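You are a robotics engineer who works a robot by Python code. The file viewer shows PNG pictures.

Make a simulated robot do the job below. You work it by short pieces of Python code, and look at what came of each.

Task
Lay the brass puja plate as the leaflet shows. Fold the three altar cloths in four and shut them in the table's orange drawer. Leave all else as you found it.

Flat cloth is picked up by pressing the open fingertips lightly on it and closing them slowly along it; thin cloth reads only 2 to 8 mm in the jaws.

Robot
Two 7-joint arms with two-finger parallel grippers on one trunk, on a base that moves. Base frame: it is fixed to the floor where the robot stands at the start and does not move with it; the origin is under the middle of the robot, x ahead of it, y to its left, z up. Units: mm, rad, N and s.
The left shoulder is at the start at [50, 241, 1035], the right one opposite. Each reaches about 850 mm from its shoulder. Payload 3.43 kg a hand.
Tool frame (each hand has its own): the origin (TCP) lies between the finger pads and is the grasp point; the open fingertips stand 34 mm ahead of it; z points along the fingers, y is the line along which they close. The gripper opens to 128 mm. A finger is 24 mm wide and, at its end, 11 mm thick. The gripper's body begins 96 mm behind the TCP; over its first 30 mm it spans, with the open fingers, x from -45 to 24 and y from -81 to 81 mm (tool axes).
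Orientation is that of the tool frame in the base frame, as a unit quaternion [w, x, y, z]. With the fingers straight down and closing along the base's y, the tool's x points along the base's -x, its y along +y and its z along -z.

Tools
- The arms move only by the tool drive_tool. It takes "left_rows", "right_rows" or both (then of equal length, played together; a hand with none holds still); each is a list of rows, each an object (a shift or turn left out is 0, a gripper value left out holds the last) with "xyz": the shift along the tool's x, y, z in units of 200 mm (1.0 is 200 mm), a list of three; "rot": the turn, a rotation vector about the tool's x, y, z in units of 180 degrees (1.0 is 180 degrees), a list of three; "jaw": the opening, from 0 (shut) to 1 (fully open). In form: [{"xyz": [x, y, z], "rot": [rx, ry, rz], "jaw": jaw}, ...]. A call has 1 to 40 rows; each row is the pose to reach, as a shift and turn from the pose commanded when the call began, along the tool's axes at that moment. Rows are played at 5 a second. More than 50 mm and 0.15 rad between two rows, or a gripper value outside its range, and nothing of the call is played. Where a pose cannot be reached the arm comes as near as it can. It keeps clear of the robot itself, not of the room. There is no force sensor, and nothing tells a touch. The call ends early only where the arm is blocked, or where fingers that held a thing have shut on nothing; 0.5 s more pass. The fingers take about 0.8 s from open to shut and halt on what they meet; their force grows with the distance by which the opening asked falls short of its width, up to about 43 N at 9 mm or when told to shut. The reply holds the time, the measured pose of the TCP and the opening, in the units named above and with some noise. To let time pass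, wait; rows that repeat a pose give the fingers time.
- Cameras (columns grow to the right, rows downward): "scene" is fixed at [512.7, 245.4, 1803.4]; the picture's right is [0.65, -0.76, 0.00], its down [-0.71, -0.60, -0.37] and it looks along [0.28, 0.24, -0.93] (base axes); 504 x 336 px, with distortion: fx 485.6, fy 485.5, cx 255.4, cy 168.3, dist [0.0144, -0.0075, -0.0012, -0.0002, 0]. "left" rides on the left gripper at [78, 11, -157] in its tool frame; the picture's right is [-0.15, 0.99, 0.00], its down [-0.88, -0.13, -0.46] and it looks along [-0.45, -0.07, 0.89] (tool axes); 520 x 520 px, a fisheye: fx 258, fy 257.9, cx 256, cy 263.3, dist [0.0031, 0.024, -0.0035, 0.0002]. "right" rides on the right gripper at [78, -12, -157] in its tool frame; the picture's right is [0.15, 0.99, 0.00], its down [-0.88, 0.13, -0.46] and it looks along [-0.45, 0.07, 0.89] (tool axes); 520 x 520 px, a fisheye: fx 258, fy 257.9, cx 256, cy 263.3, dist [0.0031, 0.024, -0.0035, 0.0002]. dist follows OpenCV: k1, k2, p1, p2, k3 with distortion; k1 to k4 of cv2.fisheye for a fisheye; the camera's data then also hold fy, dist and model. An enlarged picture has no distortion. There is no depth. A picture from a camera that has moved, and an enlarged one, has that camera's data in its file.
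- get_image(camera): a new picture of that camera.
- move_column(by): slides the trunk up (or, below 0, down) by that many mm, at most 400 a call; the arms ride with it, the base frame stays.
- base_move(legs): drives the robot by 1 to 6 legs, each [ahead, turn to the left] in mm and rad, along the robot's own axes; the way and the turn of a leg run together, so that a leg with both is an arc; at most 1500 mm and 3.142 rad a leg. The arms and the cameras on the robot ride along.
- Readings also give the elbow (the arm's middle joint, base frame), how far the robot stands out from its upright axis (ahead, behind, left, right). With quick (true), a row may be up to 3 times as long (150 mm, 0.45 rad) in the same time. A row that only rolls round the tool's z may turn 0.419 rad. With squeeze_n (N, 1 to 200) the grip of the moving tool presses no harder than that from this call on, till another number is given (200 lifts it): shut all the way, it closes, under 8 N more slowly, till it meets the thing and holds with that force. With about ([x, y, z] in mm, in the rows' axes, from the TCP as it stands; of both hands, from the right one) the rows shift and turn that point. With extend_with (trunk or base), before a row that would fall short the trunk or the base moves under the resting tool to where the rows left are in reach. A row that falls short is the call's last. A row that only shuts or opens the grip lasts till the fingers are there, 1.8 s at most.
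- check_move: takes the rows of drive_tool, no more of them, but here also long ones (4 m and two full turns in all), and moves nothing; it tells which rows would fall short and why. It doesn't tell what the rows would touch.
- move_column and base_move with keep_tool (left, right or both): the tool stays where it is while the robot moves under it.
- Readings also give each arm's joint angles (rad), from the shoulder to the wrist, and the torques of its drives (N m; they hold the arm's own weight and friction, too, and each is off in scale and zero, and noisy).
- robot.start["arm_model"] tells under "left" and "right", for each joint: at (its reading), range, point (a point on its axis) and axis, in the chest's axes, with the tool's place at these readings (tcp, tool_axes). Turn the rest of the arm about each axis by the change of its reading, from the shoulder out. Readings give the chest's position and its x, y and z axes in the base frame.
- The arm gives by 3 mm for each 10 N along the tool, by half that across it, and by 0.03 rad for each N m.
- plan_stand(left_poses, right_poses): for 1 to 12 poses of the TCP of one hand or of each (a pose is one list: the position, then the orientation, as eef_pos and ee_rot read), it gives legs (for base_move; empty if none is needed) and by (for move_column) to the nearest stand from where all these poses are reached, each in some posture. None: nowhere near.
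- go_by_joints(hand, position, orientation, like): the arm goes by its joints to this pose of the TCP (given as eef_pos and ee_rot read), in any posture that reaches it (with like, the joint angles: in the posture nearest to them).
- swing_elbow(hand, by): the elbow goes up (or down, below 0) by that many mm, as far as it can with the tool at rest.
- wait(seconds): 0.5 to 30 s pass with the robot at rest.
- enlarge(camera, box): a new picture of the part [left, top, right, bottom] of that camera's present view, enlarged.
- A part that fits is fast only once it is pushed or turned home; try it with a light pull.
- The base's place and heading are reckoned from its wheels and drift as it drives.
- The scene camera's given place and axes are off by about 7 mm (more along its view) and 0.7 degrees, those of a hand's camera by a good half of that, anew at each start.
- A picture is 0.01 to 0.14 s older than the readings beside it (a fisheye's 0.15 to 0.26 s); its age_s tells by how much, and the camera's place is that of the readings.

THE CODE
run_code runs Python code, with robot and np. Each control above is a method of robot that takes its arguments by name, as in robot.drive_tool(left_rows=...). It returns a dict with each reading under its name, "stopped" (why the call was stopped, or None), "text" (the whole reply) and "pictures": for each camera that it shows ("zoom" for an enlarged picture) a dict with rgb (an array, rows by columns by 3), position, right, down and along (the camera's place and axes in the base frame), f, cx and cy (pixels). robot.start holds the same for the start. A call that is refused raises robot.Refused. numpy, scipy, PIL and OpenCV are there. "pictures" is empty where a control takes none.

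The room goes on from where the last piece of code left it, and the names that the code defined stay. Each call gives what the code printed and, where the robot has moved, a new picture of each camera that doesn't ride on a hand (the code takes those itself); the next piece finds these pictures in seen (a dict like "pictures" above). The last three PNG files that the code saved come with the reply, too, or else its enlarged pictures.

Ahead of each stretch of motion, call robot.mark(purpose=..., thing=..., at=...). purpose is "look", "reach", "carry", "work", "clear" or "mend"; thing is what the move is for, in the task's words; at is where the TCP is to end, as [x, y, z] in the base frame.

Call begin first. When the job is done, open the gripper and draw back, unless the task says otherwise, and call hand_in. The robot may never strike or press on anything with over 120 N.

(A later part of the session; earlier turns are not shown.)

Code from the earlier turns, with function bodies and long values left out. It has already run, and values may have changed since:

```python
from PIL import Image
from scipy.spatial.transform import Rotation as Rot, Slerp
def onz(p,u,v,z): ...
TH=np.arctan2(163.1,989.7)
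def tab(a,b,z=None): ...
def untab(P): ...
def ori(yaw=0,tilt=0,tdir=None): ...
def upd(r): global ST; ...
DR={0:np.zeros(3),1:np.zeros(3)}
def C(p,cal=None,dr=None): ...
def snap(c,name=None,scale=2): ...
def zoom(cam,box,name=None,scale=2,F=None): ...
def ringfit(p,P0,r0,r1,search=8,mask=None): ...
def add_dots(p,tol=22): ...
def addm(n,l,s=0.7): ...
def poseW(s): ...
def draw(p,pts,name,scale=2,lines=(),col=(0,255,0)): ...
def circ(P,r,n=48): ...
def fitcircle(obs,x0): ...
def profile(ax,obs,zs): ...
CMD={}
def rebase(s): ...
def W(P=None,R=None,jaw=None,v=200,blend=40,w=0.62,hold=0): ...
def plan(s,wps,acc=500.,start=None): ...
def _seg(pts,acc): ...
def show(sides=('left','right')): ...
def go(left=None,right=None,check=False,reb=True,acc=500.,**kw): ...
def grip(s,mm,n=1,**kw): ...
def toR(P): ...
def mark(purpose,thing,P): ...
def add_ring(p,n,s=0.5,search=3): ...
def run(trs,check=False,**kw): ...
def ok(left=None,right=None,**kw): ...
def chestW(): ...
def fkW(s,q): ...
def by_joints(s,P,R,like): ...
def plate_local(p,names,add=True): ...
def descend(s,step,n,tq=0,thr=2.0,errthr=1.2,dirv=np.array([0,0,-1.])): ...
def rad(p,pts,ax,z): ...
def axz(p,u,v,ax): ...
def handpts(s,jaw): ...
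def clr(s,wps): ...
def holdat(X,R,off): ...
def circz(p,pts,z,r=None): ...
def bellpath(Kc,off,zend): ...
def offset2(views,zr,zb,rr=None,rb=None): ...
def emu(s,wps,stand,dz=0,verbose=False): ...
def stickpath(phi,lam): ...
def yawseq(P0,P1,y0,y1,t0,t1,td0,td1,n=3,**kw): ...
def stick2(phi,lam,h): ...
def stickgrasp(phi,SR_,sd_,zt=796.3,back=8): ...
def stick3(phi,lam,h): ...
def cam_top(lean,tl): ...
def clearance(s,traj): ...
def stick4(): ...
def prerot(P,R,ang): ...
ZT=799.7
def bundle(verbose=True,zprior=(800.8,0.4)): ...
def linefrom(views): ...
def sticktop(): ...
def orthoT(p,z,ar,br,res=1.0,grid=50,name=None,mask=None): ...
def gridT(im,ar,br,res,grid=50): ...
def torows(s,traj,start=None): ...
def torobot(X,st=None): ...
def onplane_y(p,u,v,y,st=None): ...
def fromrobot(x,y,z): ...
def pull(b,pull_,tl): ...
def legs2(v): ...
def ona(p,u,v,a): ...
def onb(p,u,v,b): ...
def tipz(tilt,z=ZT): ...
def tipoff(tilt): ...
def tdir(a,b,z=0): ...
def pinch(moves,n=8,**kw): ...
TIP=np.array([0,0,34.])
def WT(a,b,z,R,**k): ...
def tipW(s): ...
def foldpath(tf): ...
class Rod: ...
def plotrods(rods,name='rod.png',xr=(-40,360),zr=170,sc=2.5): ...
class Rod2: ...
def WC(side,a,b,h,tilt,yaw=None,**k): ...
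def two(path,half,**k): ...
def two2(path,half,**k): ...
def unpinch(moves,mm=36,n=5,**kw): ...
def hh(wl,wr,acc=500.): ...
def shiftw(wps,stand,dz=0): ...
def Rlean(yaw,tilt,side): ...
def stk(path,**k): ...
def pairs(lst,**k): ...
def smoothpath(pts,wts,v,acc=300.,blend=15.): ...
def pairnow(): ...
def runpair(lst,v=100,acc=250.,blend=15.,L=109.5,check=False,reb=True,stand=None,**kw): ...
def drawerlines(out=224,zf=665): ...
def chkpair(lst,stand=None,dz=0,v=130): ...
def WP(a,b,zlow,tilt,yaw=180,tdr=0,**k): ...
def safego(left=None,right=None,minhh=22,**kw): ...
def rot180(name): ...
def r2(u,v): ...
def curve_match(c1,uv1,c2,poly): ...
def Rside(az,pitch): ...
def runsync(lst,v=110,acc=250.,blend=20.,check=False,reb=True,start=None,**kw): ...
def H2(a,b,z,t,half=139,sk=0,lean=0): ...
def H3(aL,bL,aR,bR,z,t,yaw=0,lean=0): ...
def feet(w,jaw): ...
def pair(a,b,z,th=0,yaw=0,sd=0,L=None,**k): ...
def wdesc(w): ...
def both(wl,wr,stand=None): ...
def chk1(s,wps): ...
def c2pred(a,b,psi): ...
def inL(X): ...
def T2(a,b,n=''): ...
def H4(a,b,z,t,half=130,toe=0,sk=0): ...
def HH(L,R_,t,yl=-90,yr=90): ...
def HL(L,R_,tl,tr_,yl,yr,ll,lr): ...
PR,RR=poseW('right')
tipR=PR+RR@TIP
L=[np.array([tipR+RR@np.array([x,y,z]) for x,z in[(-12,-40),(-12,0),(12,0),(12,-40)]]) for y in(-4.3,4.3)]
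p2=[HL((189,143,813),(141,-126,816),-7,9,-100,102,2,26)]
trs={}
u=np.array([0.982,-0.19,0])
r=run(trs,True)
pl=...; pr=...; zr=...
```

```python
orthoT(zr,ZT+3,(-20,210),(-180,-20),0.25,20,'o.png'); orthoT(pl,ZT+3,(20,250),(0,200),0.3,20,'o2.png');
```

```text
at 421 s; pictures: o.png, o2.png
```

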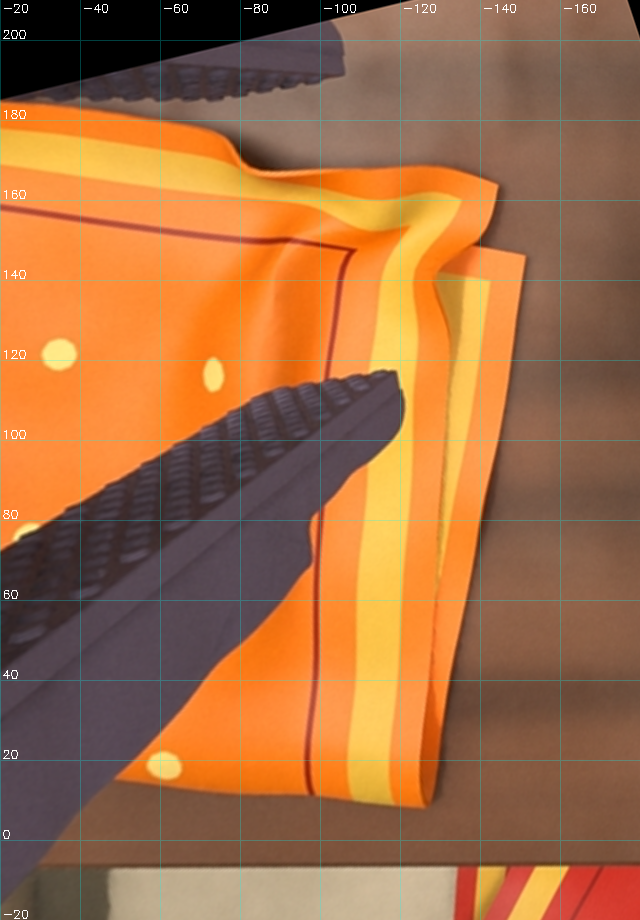

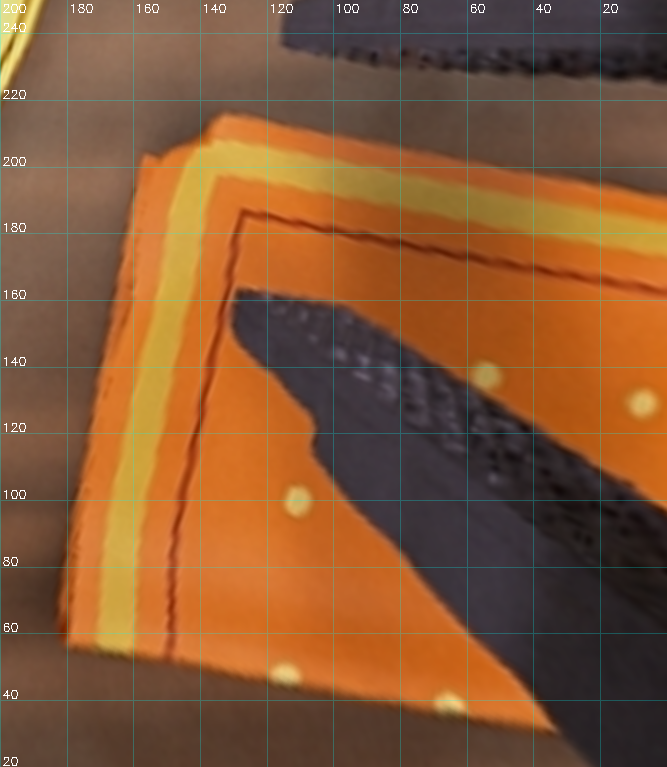

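```python
TL,TR=6,4; REL=[106.5,0,-0.3]
EA,EB,EY=23,-108,-9.5
E0=(EA,EB,ZT+34,0,EY,-3)
wl,wr=pair(*E0,jaw=56,blend=0,v=170)
midL=WT(55,-5,ZT+78,Rlean(-34,3,0),jaw=56,v=200,blend=80)
midR=WT(160,-138,ZT+80,Rlean(150,-2,0),jaw=56,v=120,blend=30)
print(hh([midL,wl],[midR,wr],500.))
for TL in (4,6,7.5):
    wl,wr=pair(*E0,jaw=56,blend=0,v=170)
    w3,w4=pair(EA,EB,ZT+2,0,EY,-3,v=25,blend=0)
    print(TL,ok(left=[midL,wl,w3],right=[midR,wr,w4]))
```

```text
[143, 129, 113, 98, 86, 74, 64, 53, 43, 30, 24, 24, 26, 35, 40]
22 rows; left hand would fall short: row 7, 8, 9, 10, 11, 12, 13, 14, 15, 16, 17, 18, 19, 20, 21, 22 (row 7: joint 6, 7 at its end (1 is at the shoulder); short by 11.0 mm and 0.052 rad; another posture of the arm reaches the last pose; with extend_with the robot looks for a place from which the rows are in reach)
4 False
22 rows; left hand would fall short: row 7, 8, 9, 10, 11, 12, 13, 14, 15, 16, 17, 18, 19, 20, 21, 22 (row 7: joint 6, 7 at its end (1 is at the shoulder); short by 11.0 mm and 0.052 rad; another posture of the arm reaches the last pose; with extend_with the robot looks for a place from which the rows are in reach)
6 False
22 rows; left hand would fall short: row 7, 8, 9, 10, 11, 12, 13, 14, 15, 16, 17, 18, 19, 20, 21, 22 (row 7: joint 6, 7 at its end (1 is at the shoulder); short by 11.0 mm and 0.052 rad; another posture of the arm reaches the last pose; with extend_with the robot looks for a place from which the rows are in reach)
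7.5 False
at 421 s; pictures: scene
```

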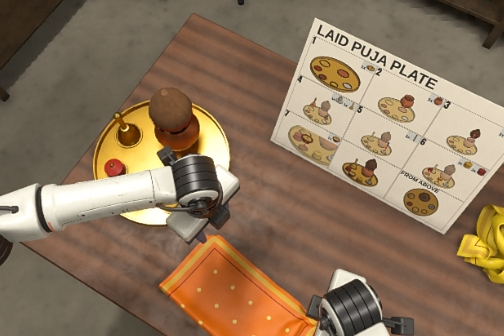

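```python
TL=6
wl,wr=pair(*E0,jaw=56,blend=0,v=170)
WL=[WT(155,135,ZT+92,ori(-185,0,0),jaw=56,v=200,blend=30,w=1.45),WT(85,120,ZT+92,ori(-275,0,0),v=200,blend=40,w=1.45),WT(35,20,ZT+72,ori(-350,3,0),v=200,blend=50,w=1.3),wl]
WR=[WT(165,-140,ZT+78,Rlean(150,-2,0),jaw=56,v=100,blend=30),wr]
print(hh(WL,WR,500.))
tl=plan('left',WL); print([round(Rot.from_matrix(p[1]@q[1].T).magnitude(),2) for p,q in zip(tl[:-1],tl[1:])]); print(clearance('left',tl))
w3,w4=pair(EA,EB,ZT+2,0,EY,-3,v=25,blend=0)
print(ok(left=WL+[w3],right=WR+[w4]))
```

```text
[138, 113, 98, 98, 104, 97, 98, 91, 74, 72, 77, 63, 71, 48, 36, 17, 21, 28, 32, 37, 40]
[0.25, 0.28, 0.28, 0.28, 0.28, 0.28, 0.28, 0.28, 0.28, 0.28, 0.28, 0.27, 0.25, 0.25, 0.25, 0.21, 0.11, 0.09, 0.08, 0.04]
{'pot': (147, 0), 'bell': (253, 0), 'stick': (110, 0), 'red': (224, 3), 'yellow': (99, 3), 'lamp': (143, 3), 'leaflet': (234, 0), 'table': (30.7, 20)}
28 rows; every row is in reach
True
at 421 s; pictures: scene
```

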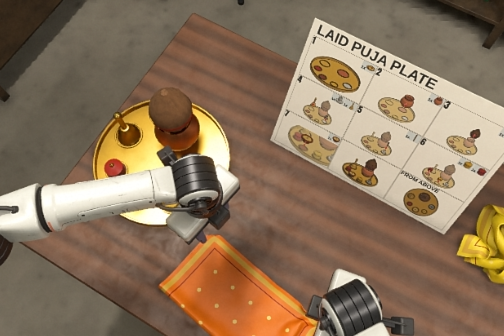

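```python
WL=[WT(155,135,ZT+92,ori(-185,0,0),jaw=56,v=200,blend=30,w=1.45),WT(80,120,ZT+92,ori(-278,2,0),v=200,blend=40,w=1.45),WT(22,30,ZT+66,ori(-366,6,0),v=200,blend=40,w=1.3),wl]
print(hh(WL,WR,500.))
mark('reach','orange altar cloth',tab(EA,EB,ZT+35))
r=safego(left=WL,right=WR,minhh=28,quick=True) if False else None
d=hh(WL,WR,500.)
if min(d)>=28 and ok(left=WL,right=WR):
    r=go(left=WL,right=WR,quick=True)
    E1=(EA,EB,ZT+2,0,EY,-3); w1,w2=pair(*E1)
    zl=zoom('left',[190,190,340,340]); zr=zoom('right',[190,170,340,320])
    draw(zl,[],'zl.png',2,feet(w1,56)+feet(w2,56)); draw(zr,[],'zr.png',2,feet(w1,56)+feet(w2,56))
    print(tipW('left'),tipW('right'))
```

```text
[137, 113, 98, 99, 104, 97, 99, 86, 70, 73, 80, 70, 85, 59, 55, 39, 46, 55, 51, 47, 42, 40]
22 rows; every row is in reach
t 425.8 22 rows
left tab [  18.5 -110.7  866.4] err [0.5 1.7 1.1] rot err 0.0081 open 56.6 q [1.43, -0.2, -1.81, 1.4, -1.78, 1.39, -1.66] elb [  -2.  169. 1170.]
right tab [ 130.4 -128.4  867.3] err [-0.4  0.7 -0. ] rot err 0.0112 open 56.2 q [1.34, 0.56, -1.6, 1.52, -1.67, 1.4, 1.14] elb [ -29. -380. 1155.]
[  22.06753912 -109.40595967  832.61675037] [ 128.15160034 -126.53526219  833.42601786]
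at 426 s; pictures: scene, zl.png, zr.png
```

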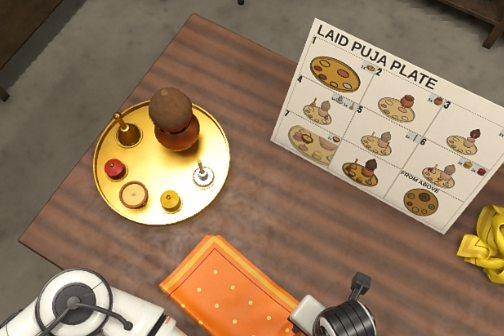

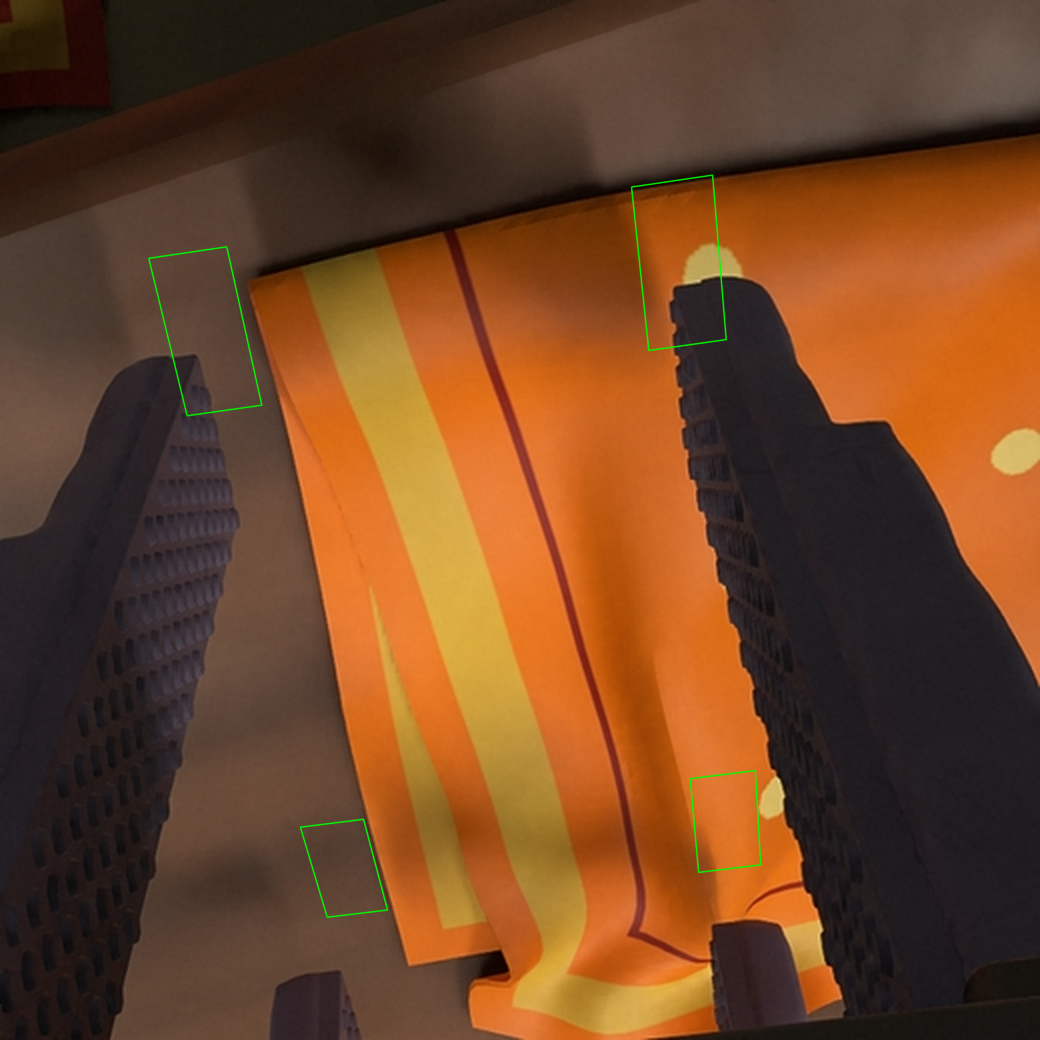

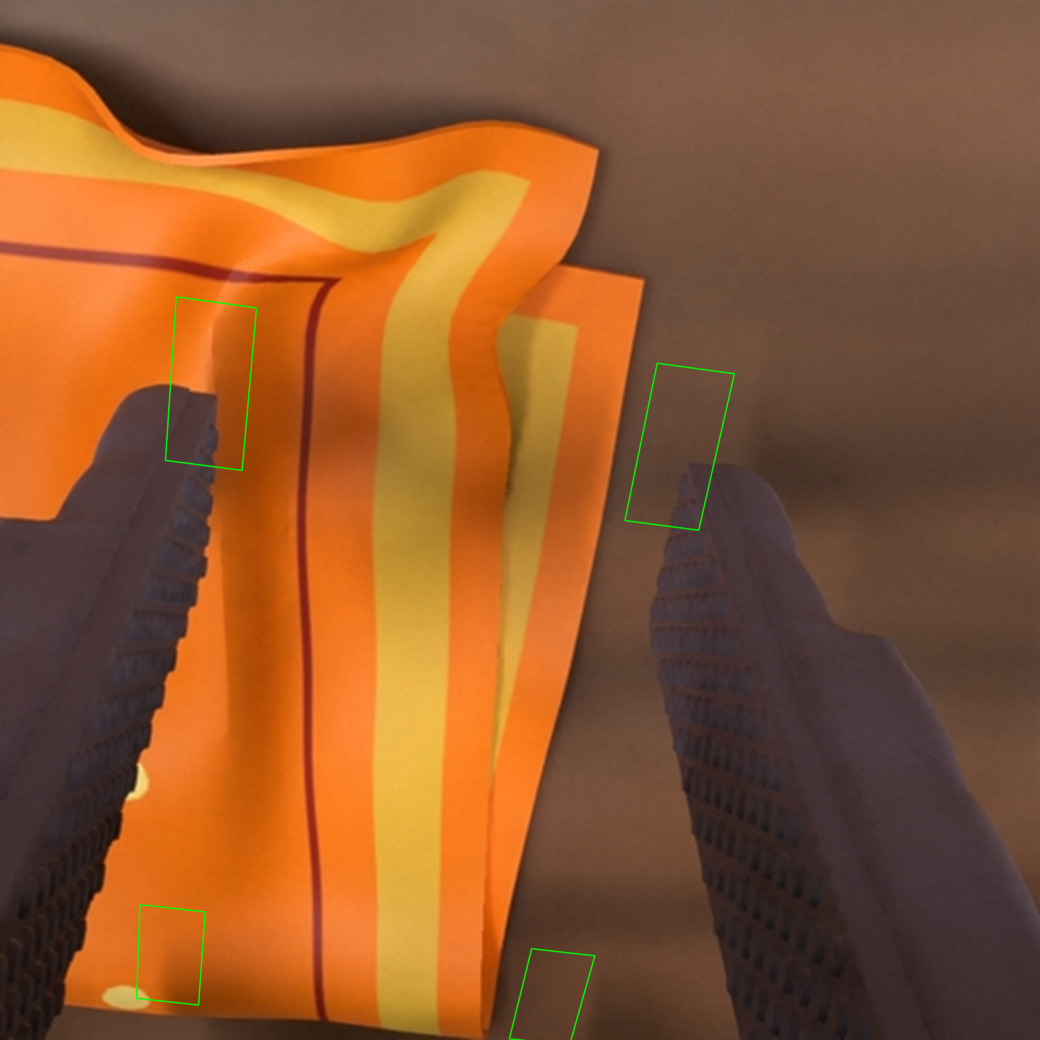

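```python
w1,w2=pair(EA+0.5,EB-1,ZT+11,0,EY,-3,v=45,blend=4); w3,w4=pair(EA+0.5,EB-1,ZT+2.0,0,EY,-3,v=22,blend=0)
r=safego(left=[w1,w3],right=[w2,w4],acc=150.)
print(tipW('left')-[0,0,ZT],tipW('right')-[0,0,ZT])
zl=zoom('left',[190,190,340,340],'zl.png'); zr=zoom('right',[190,170,340,320],'zr.png')
```

```text
5 rows; every row is in reach
t 427.4 5 rows
left tab [  20.4 -109.7  836.8] err [-0.6 -0.5 -1.3] rot err 0.0085 open 56.6 q [1.38, -0.2, -1.85, 1.38, -1.83, 1.33, -1.66] elb [  -5.  170. 1154.]
right tab [ 130.  -128.4  836.8] err [ 0.6 -0.2 -1.5] rot err 0.0035 open 56.2 q [1.29, 0.55, -1.62, 1.48, -1.7, 1.34, 1.11] elb [ -31. -376. 1140.]
[  24.15128835 -108.83113633    3.32407794] [ 127.85949548 -126.22418386    3.23409908]
at 427 s; pictures: scene, zl.png, zr.png
```

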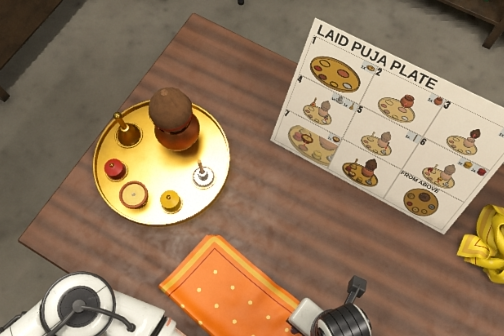

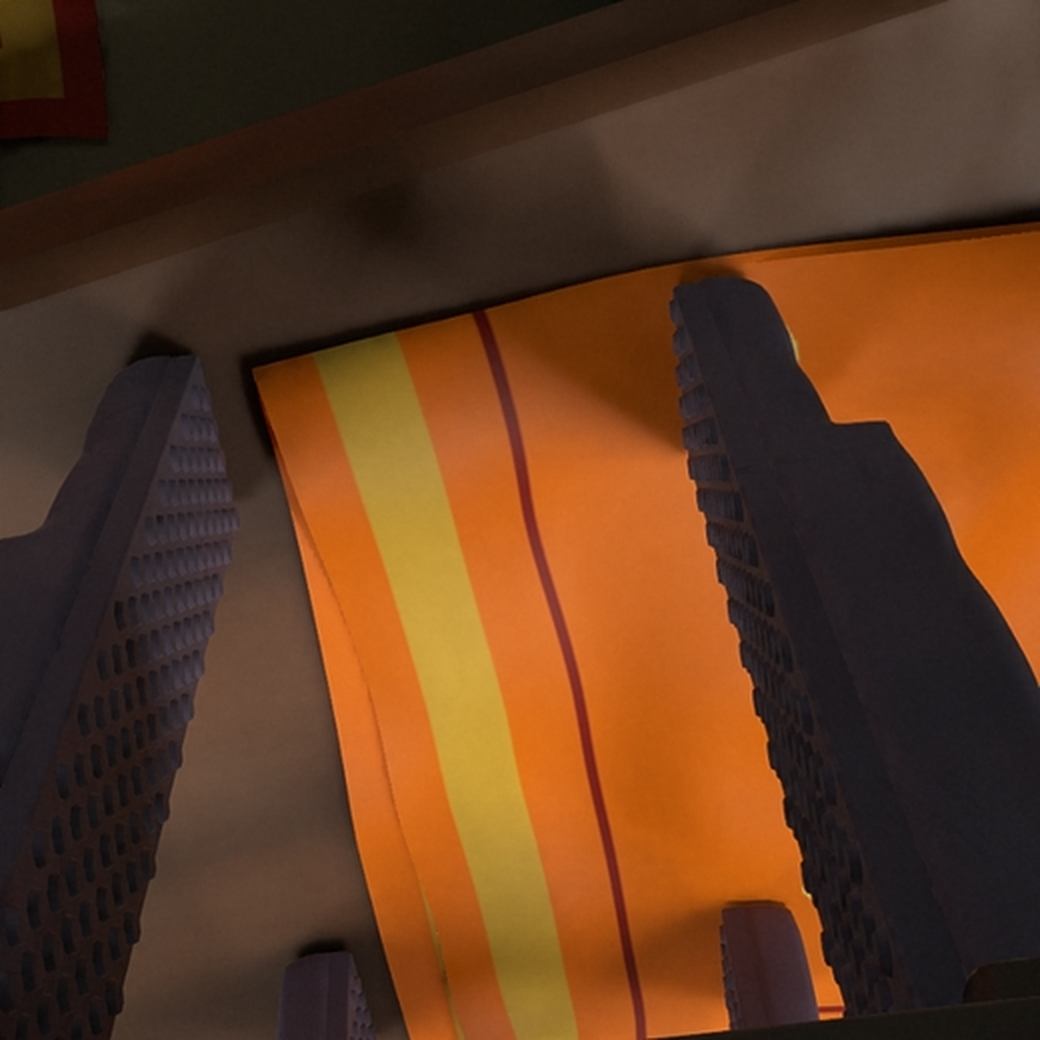

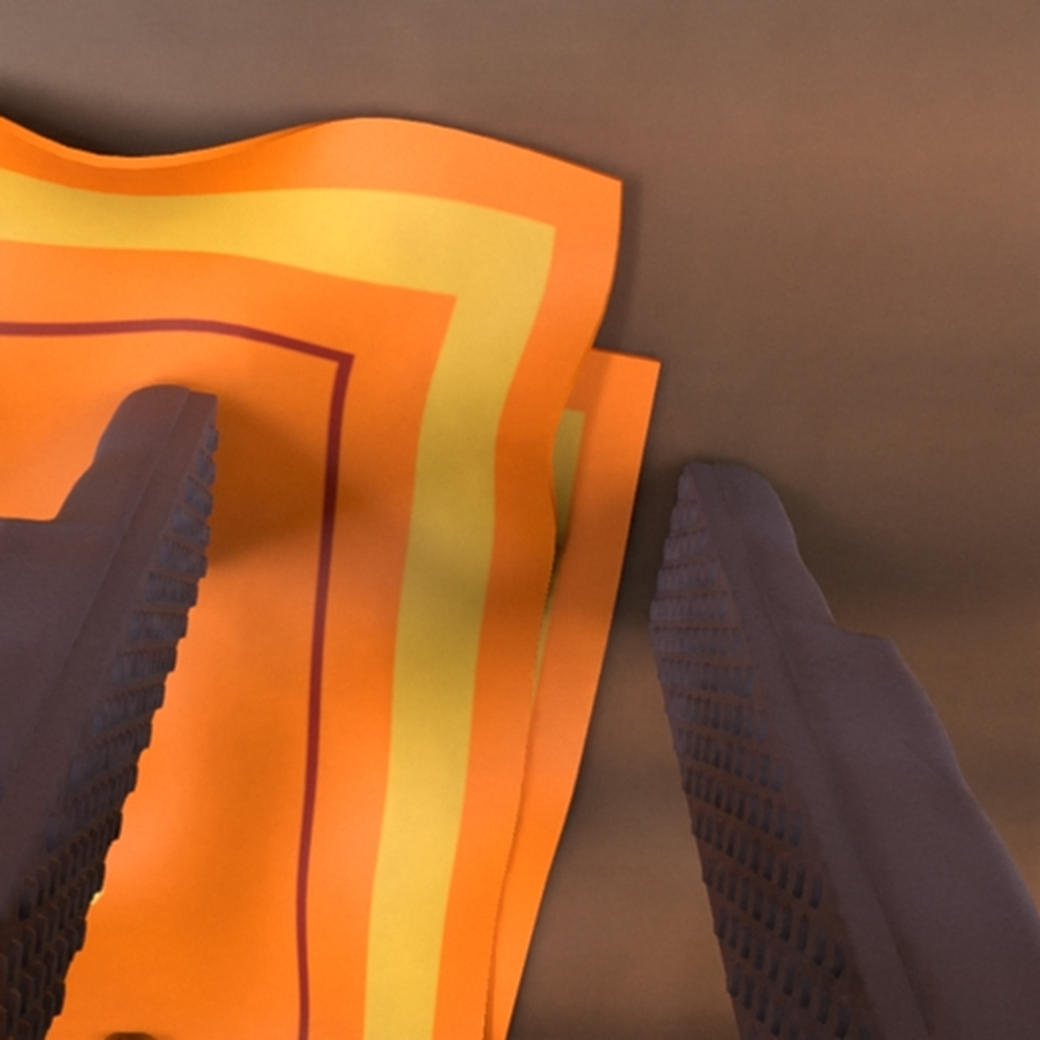

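```python
mark('reach','orange altar cloth',tab(EA+4,EB+26,ZT+35))
r=pinch({'left':tdir(4.3,26,0),'right':tdir(4.3,26,0)},n=8)
print(tipW('left')-[0,0,ZT],tipW('right')-[0,0,ZT])
zl=zoom('left',[190,190,340,340],'zl.png'); zr=zoom('right',[200,180,320,300],'zr.png'); ps=zoom('scene',[150,216,330,336],'s.png')
```

```text
t 430.4 9 rows
left tab [ 24.8 -83.6 836.2] err [-0.7 -0.7 -0.7] rot err 0.0116 open 2.9 q [1.4, -0.13, -1.87, 1.47, -1.84, 1.33, -1.64] elb [   2.  193. 1158.]
right tab [ 134.3 -102.9  836.9] err [ 0.5  0.3 -1.6] rot err 0.0082 open 3.6 q [1.31, 0.48, -1.64, 1.44, -1.69, 1.32, 1.14] elb [ -22. -358. 1141.]
[ 28.98047777 -82.49364244   2.77470352] [ 132.44995063 -100.55293693    3.33525214]
at 430 s; pictures: scene, zl.png, zr.png, s.png
```

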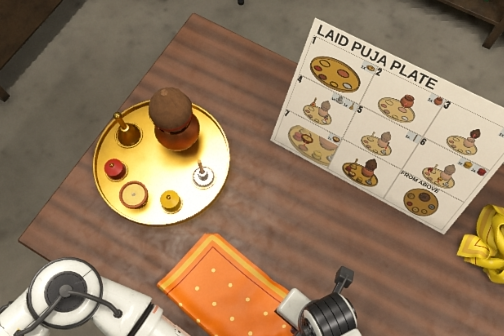

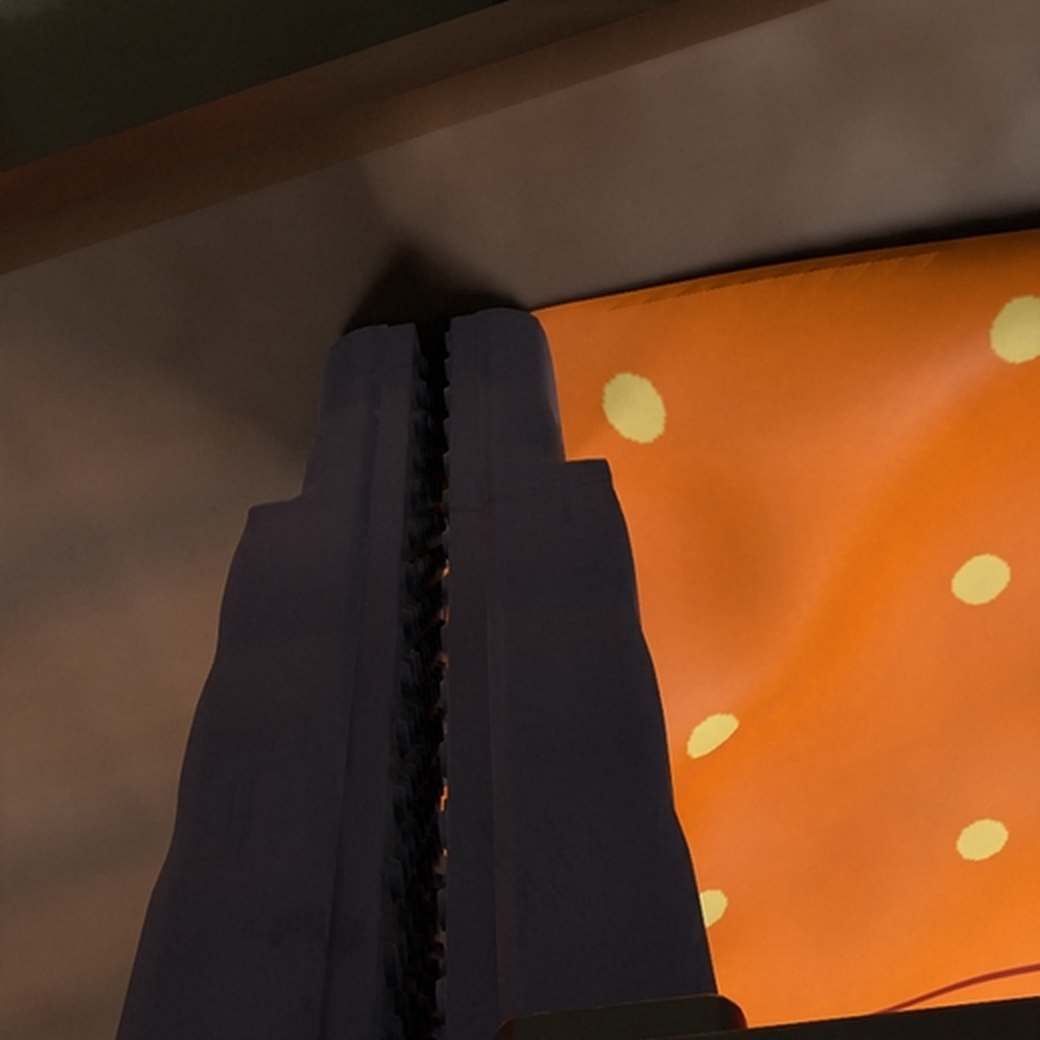

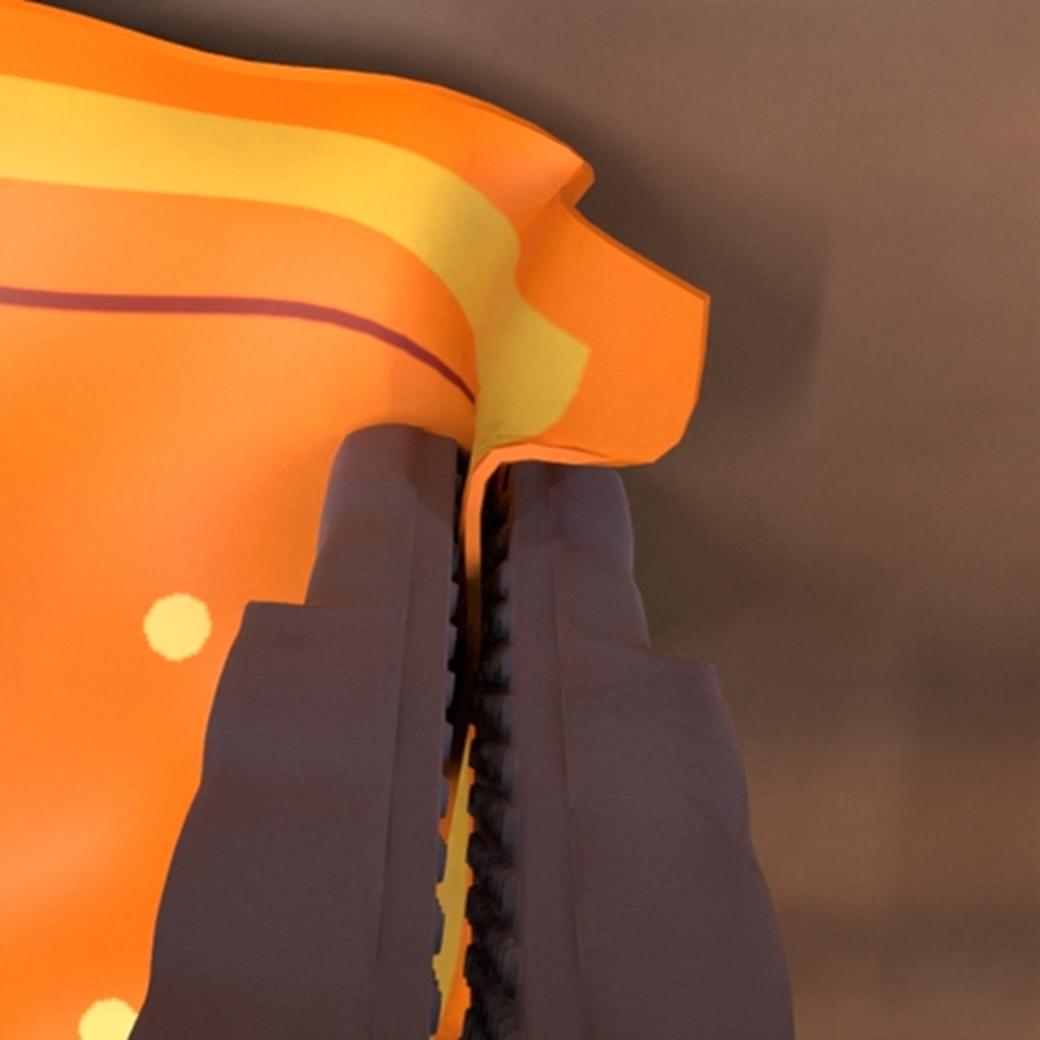

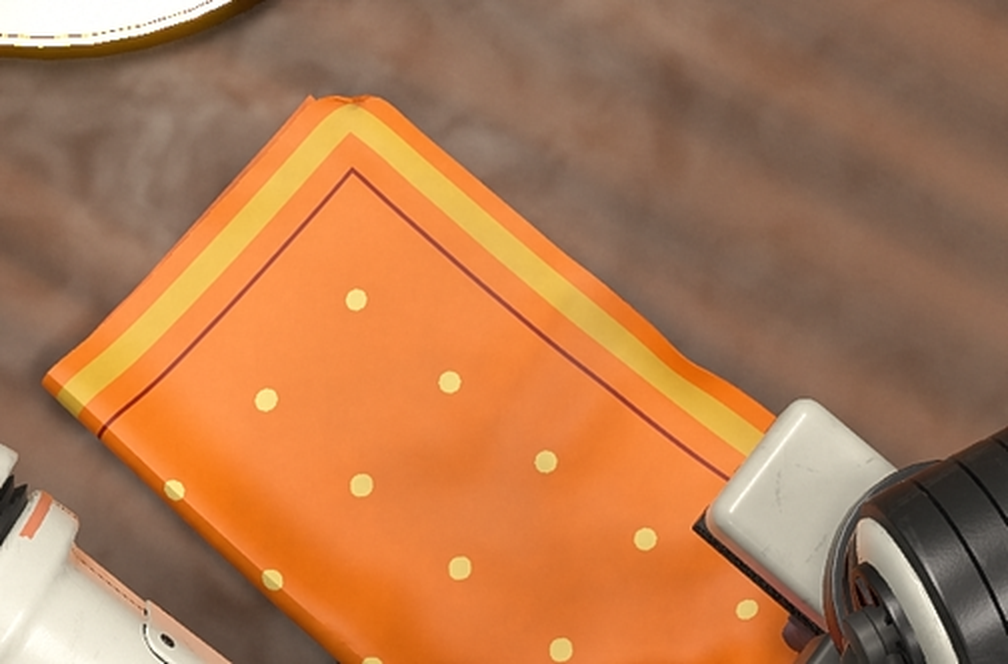

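```python
REL=[105.5,0,-0.2]
S0=(28.3,-82.8,ZT+3,0,EY,-3); S1=(33,-56,ZT+62,0,EY,0)
path=[S0,(28.6,-80,ZT+16,0,EY,-3),S1]
c=chkpair(path,v=60); print(c)
if 'short' not in c:
    mark('carry','orange altar cloth',tab(33,-56,ZT+96))
    r=runpair(path,v=70,acc=150.)
    zl=zoom('left',[170,170,400,400],'zl.png'); zr=zoom('right',[170,150,370,350],'zr.png'); ps=zoom('scene',[150,216,330,336],'s.png')
```

```text
7 rows: every row is in reach
t 432.4 8 rows
left tab [ 29.8 -55.4 895.2] err [-0.3 -0.   0.3] rot err 0.0056 open 2.6 q [1.5, 0.03, -1.77, 1.65, -1.76, 1.37, -1.66] elb [  12.  239. 1190.]
right tab [139.6 -73.3 894.1] err [-0.1 -0.5  1.3] rot err 0.0046 open 3.6 q [1.41, 0.38, -1.61, 1.41, -1.64, 1.48, 1.21] elb [  -4. -327. 1169.]
at 432 s; pictures: scene, zl.png, zr.png, s.png
```

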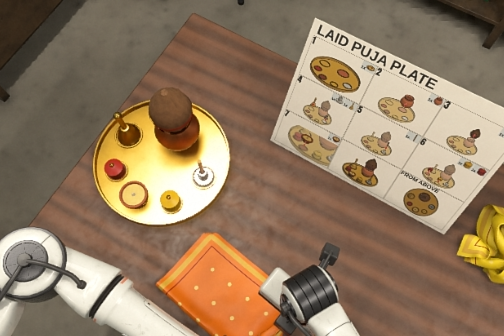

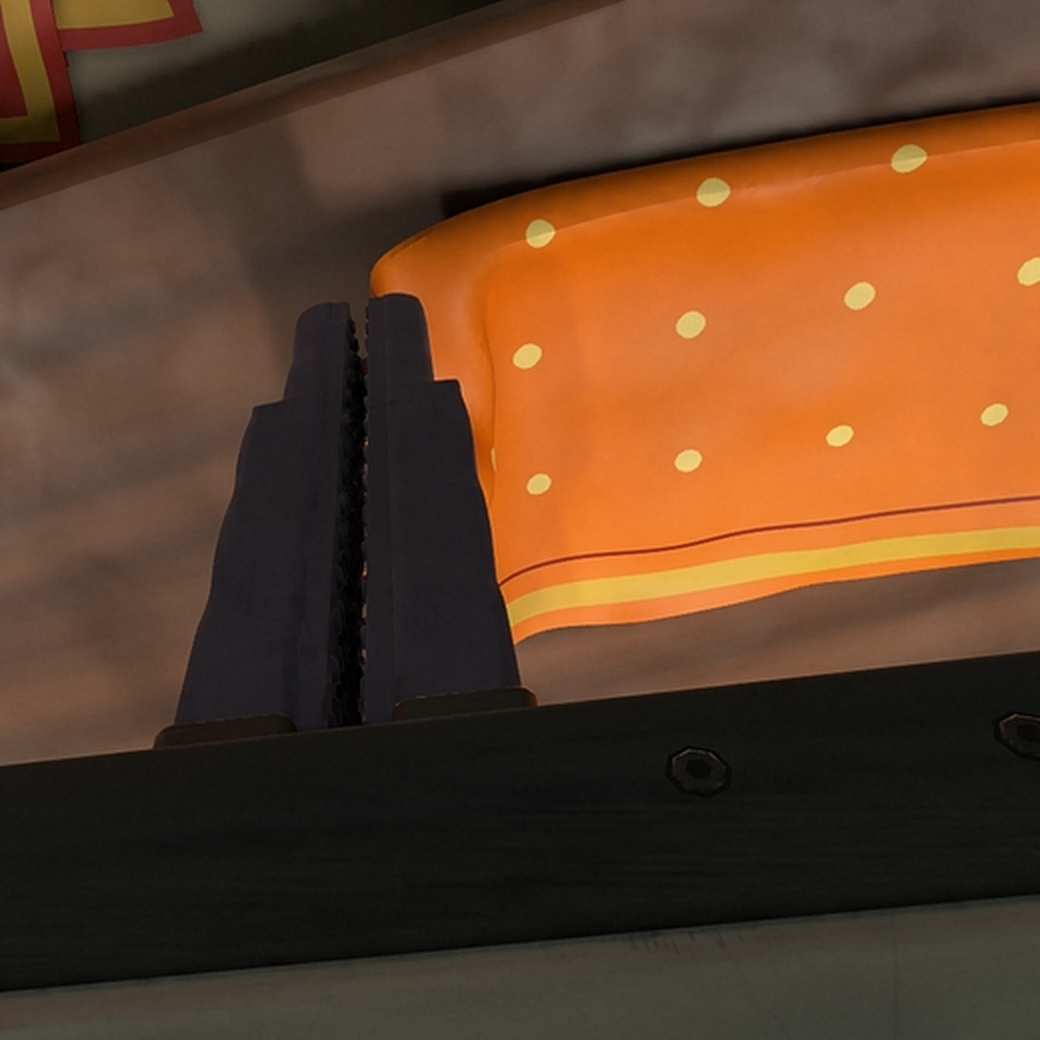

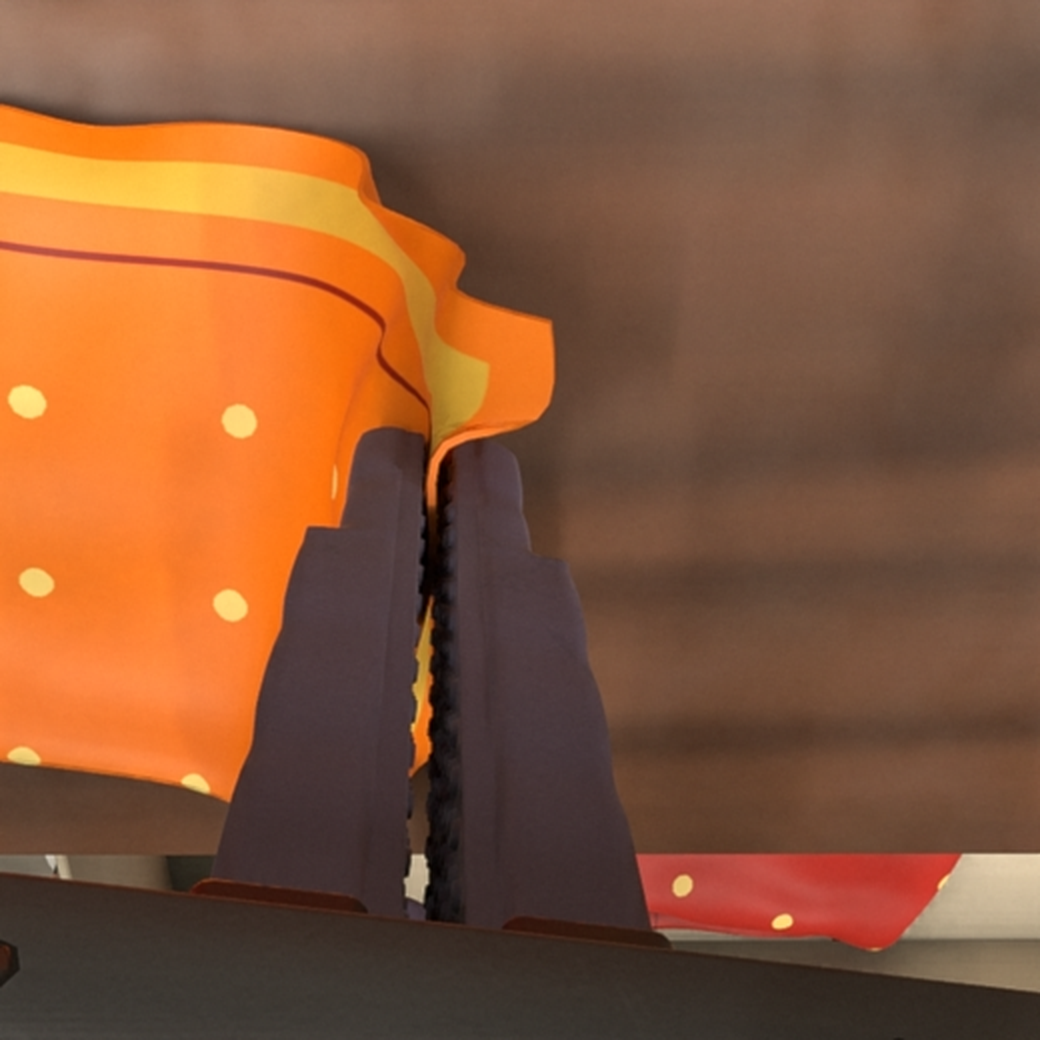

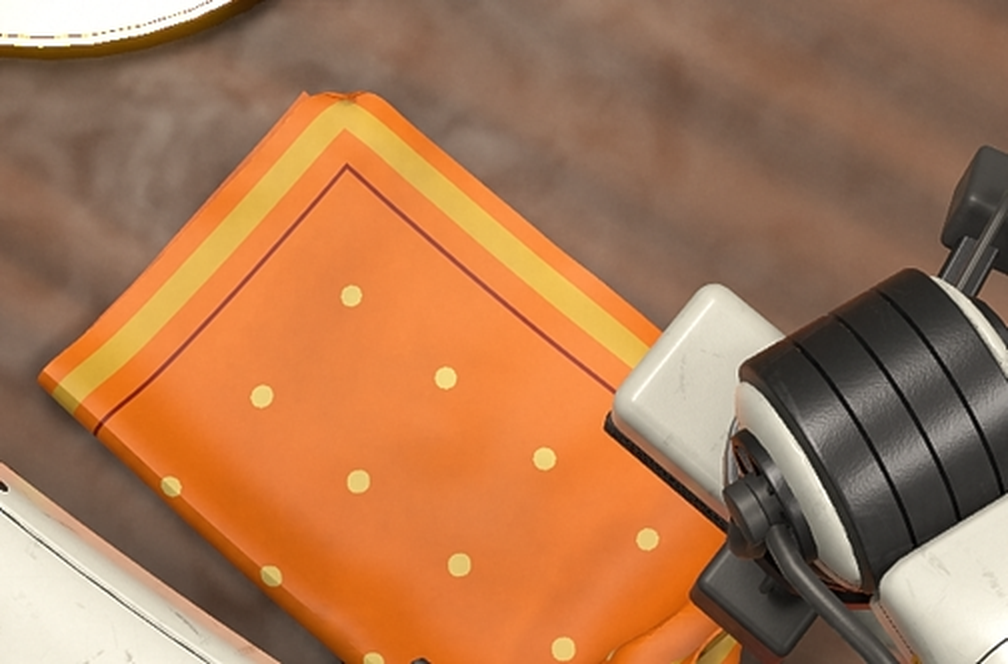

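```python
path=[S1,(44,20,ZT+170,0,-7,0),(30,22,ZT+280,0,-2,0),(-48,-90,ZT+290,0,0,0)]
c=chkpair(path,v=130); print(c)
if 'short' not in c:
    mark('carry','orange altar cloth',tab(-170,-92,ZT+326))
    r=runpair(path,v=140,acc=250.,blend=35)
    r=upd(robot.base_move(legs=[[-120,0]])); print(r['stopped'])
    STAND=10; DR[10]=DR[9].copy(); rebase('left'); rebase('right')
    c,h=chestW(); print(untab(c),np.degrees(h-TH)); print(tipW('left'),tipW('right')); show(['left','right'])
    pl=snap('left'); pr=snap('right')
    draw(pl,[],'l.png',2,drawerlines(224,661.5)); draw(pr,[],'r.png',2,drawerlines(224,661.5))
    zl=zoom('left',[210,135,330,255]); zr=zoom('right',[195,135,315,255])
    Image.fromarray(np.hstack([zl['rgb'],zr['rgb']])).save('z.png')
```

```text
16 rows: every row is in reach
t 436.3 17 rows
left tab [ -51.2  -88.5 1123.4] err [-0.1 -1.5  0.1] rot err 0.0095 open 2.6 q [1.94, -0.09, -1.41, 1.7, -1.3, 1.66, -1.34] elb [ -12.  204. 1330.]
right tab [  60.6  -90.4 1123.5] err [-0.8  0.3 -0.1] rot err 0.0032 open 3.6 q [1.86, 0.52, -1.48, 1.72, -1.22, 1.78, 1.27] elb [ -27. -367. 1299.]
None
[-474.42304261    7.84791552 1217.6       ] 0.5121026407336807
[-167.83501299  -91.26972743 1089.7770152 ] [ -61.85024844  -92.04859541 1088.89850853]
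left tab [-171.3  -91.1 1123.6] err [0. 0. 0.] rot err 0.0 open 2.6 q [1.94, -0.09, -1.41, 1.69, -1.3, 1.66, -1.34] elb [-132.  202. 1330.]
right tab [ -59.3  -92.1 1122.8] err [0. 0. 0.] rot err 0.0 open 3.6 q [1.86, 0.51, -1.48, 1.71, -1.22, 1.78, 1.26] elb [-148. -367. 1298.]
at 440 s; pictures: scene, l.png, r.png, z.png
```

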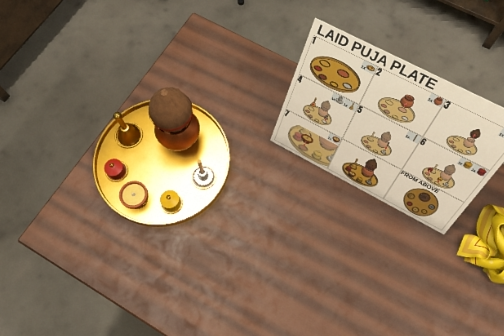

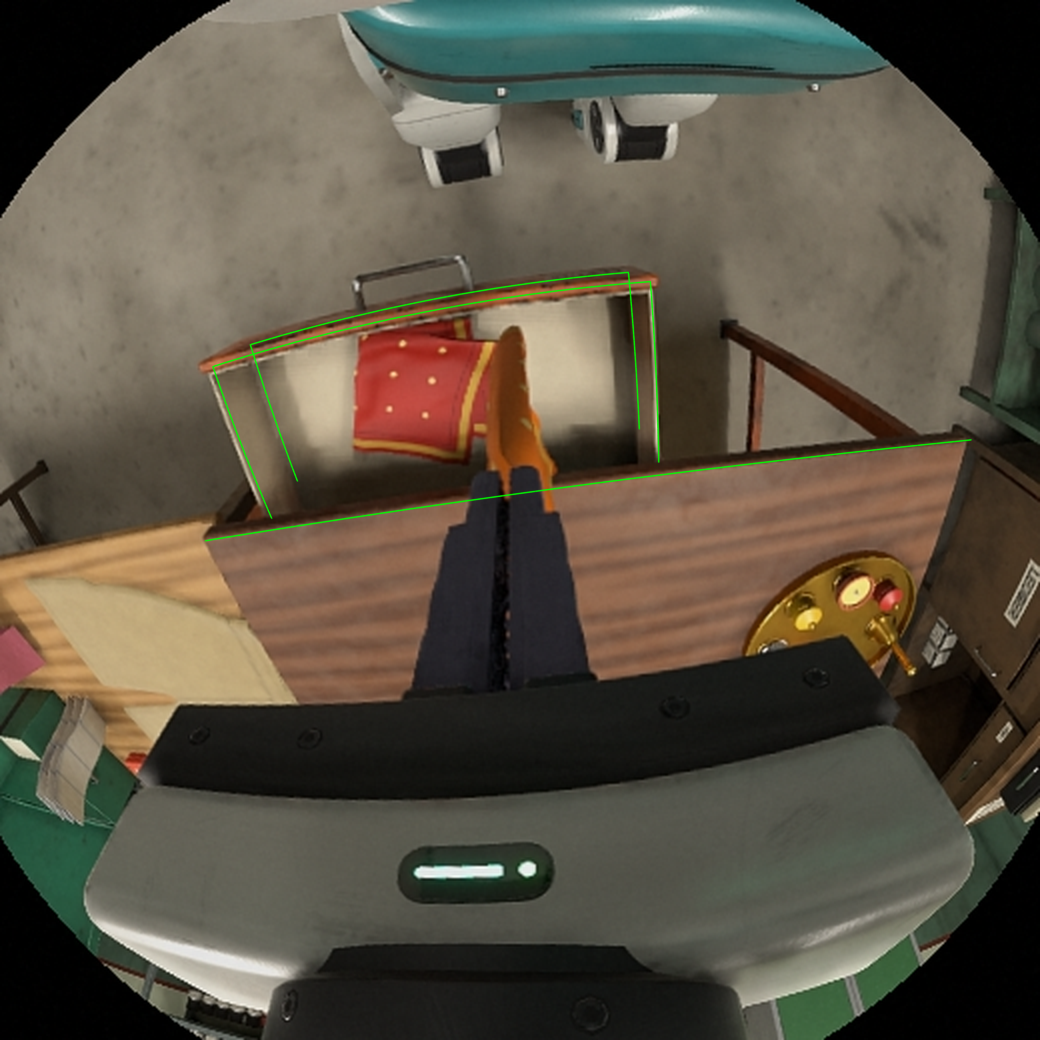

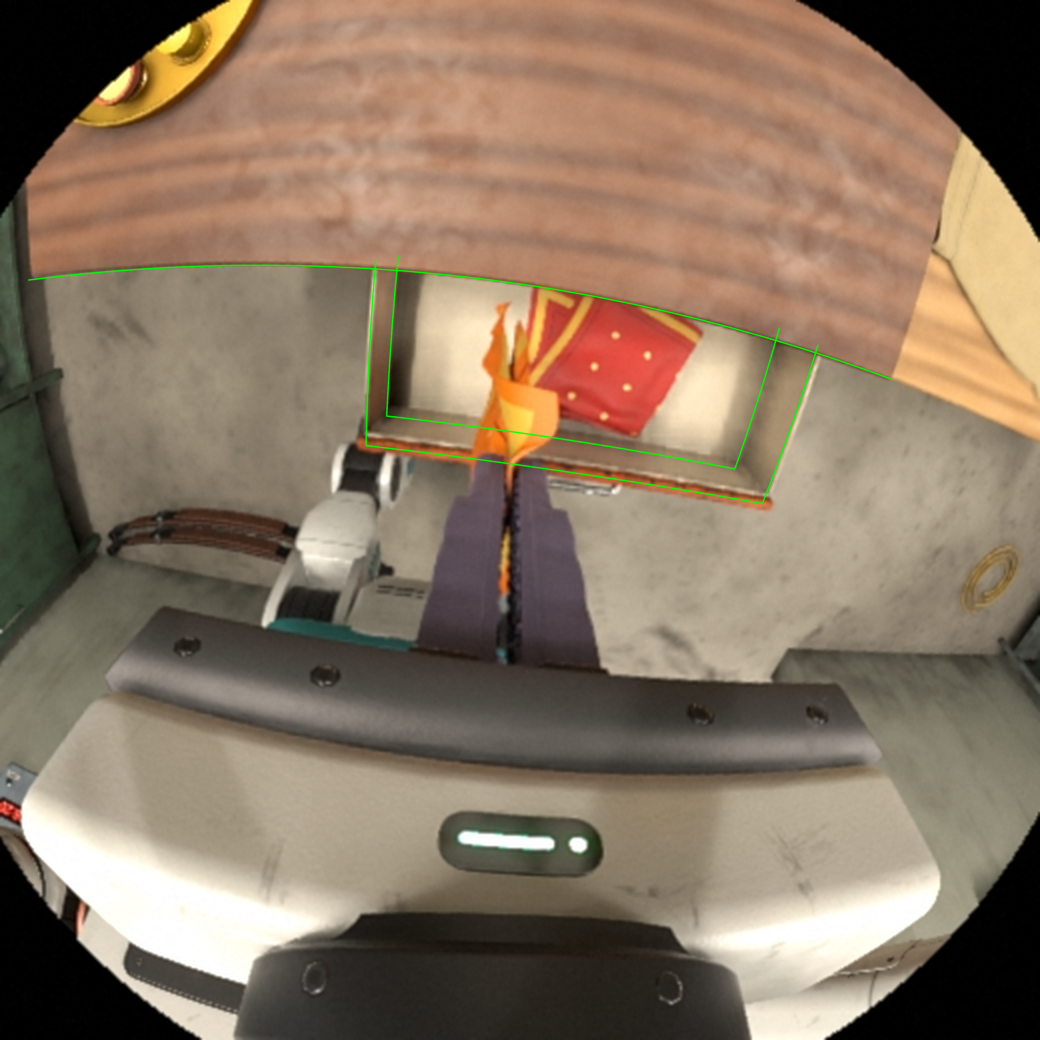

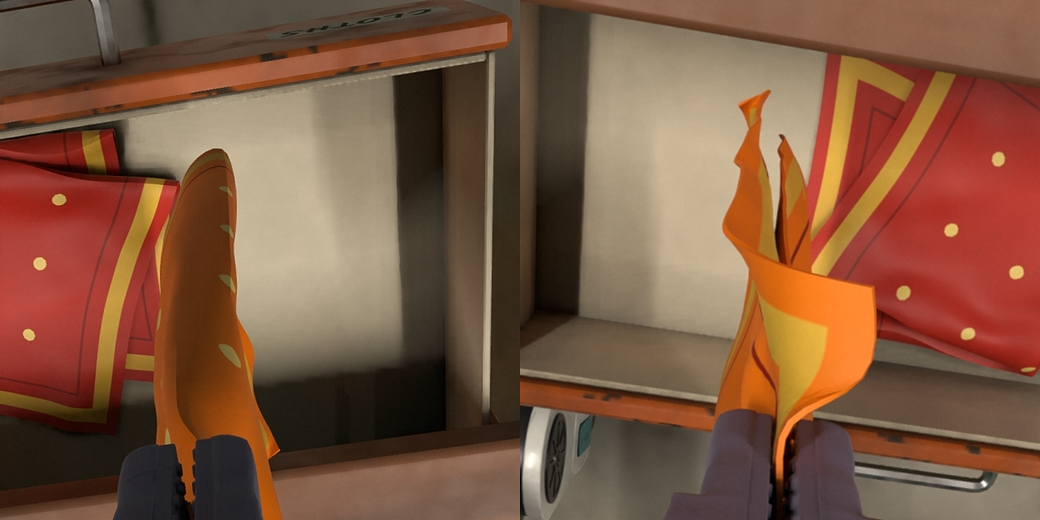

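```python
print('tube end',untab(onz(C(zl),220,150,828)).round(),'corners',untab(onz(C(zr),250,90,828)).round(),untab(onz(C(zr),262,135,828)).round())
A=-168
S2=(A,-91.3,1089.5,0,0,0)
path=[S2,(A,-120,960,0,0,0),(A,-108,928,0,0,0),(A,-45,908,0,0,0),(A,22,858,0,0,0),(A,42,792,0,0,0)]
c=chkpair(path,v=100); print(c)
if 'short' not in c:
    mark('work','orange altar cloth',tab(A,42,826))
    r=runpair(path,v=105,acc=250.,blend=20)
    pl=snap('left','l.png'); pr=snap('right','r.png')
```

```text
tube end [-182.  -75.  828.] corners [-23. -79. 828.] [-39. -86. 828.]
21 rows: every row is in reach
t 444.5 21 rows
left tab [-172.    42.6  826. ] err [ 0.6 -0.6 -0.2] rot err 0.0046 open 2.6 q [1.52, 0.22, -2.09, 2.06, -2.0, 1.18, -1.18] elb [-114.  301. 1191.]
right tab [-61.2  41.7 825.4] err [1.  0.4 0.3] rot err 0.0037 open 3.6 q [1.34, 0.08, -1.79, 1.39, -1.69, 1.32, 1.35] elb [-116. -239. 1144.]
at 445 s; pictures: scene, l.png, r.png
```

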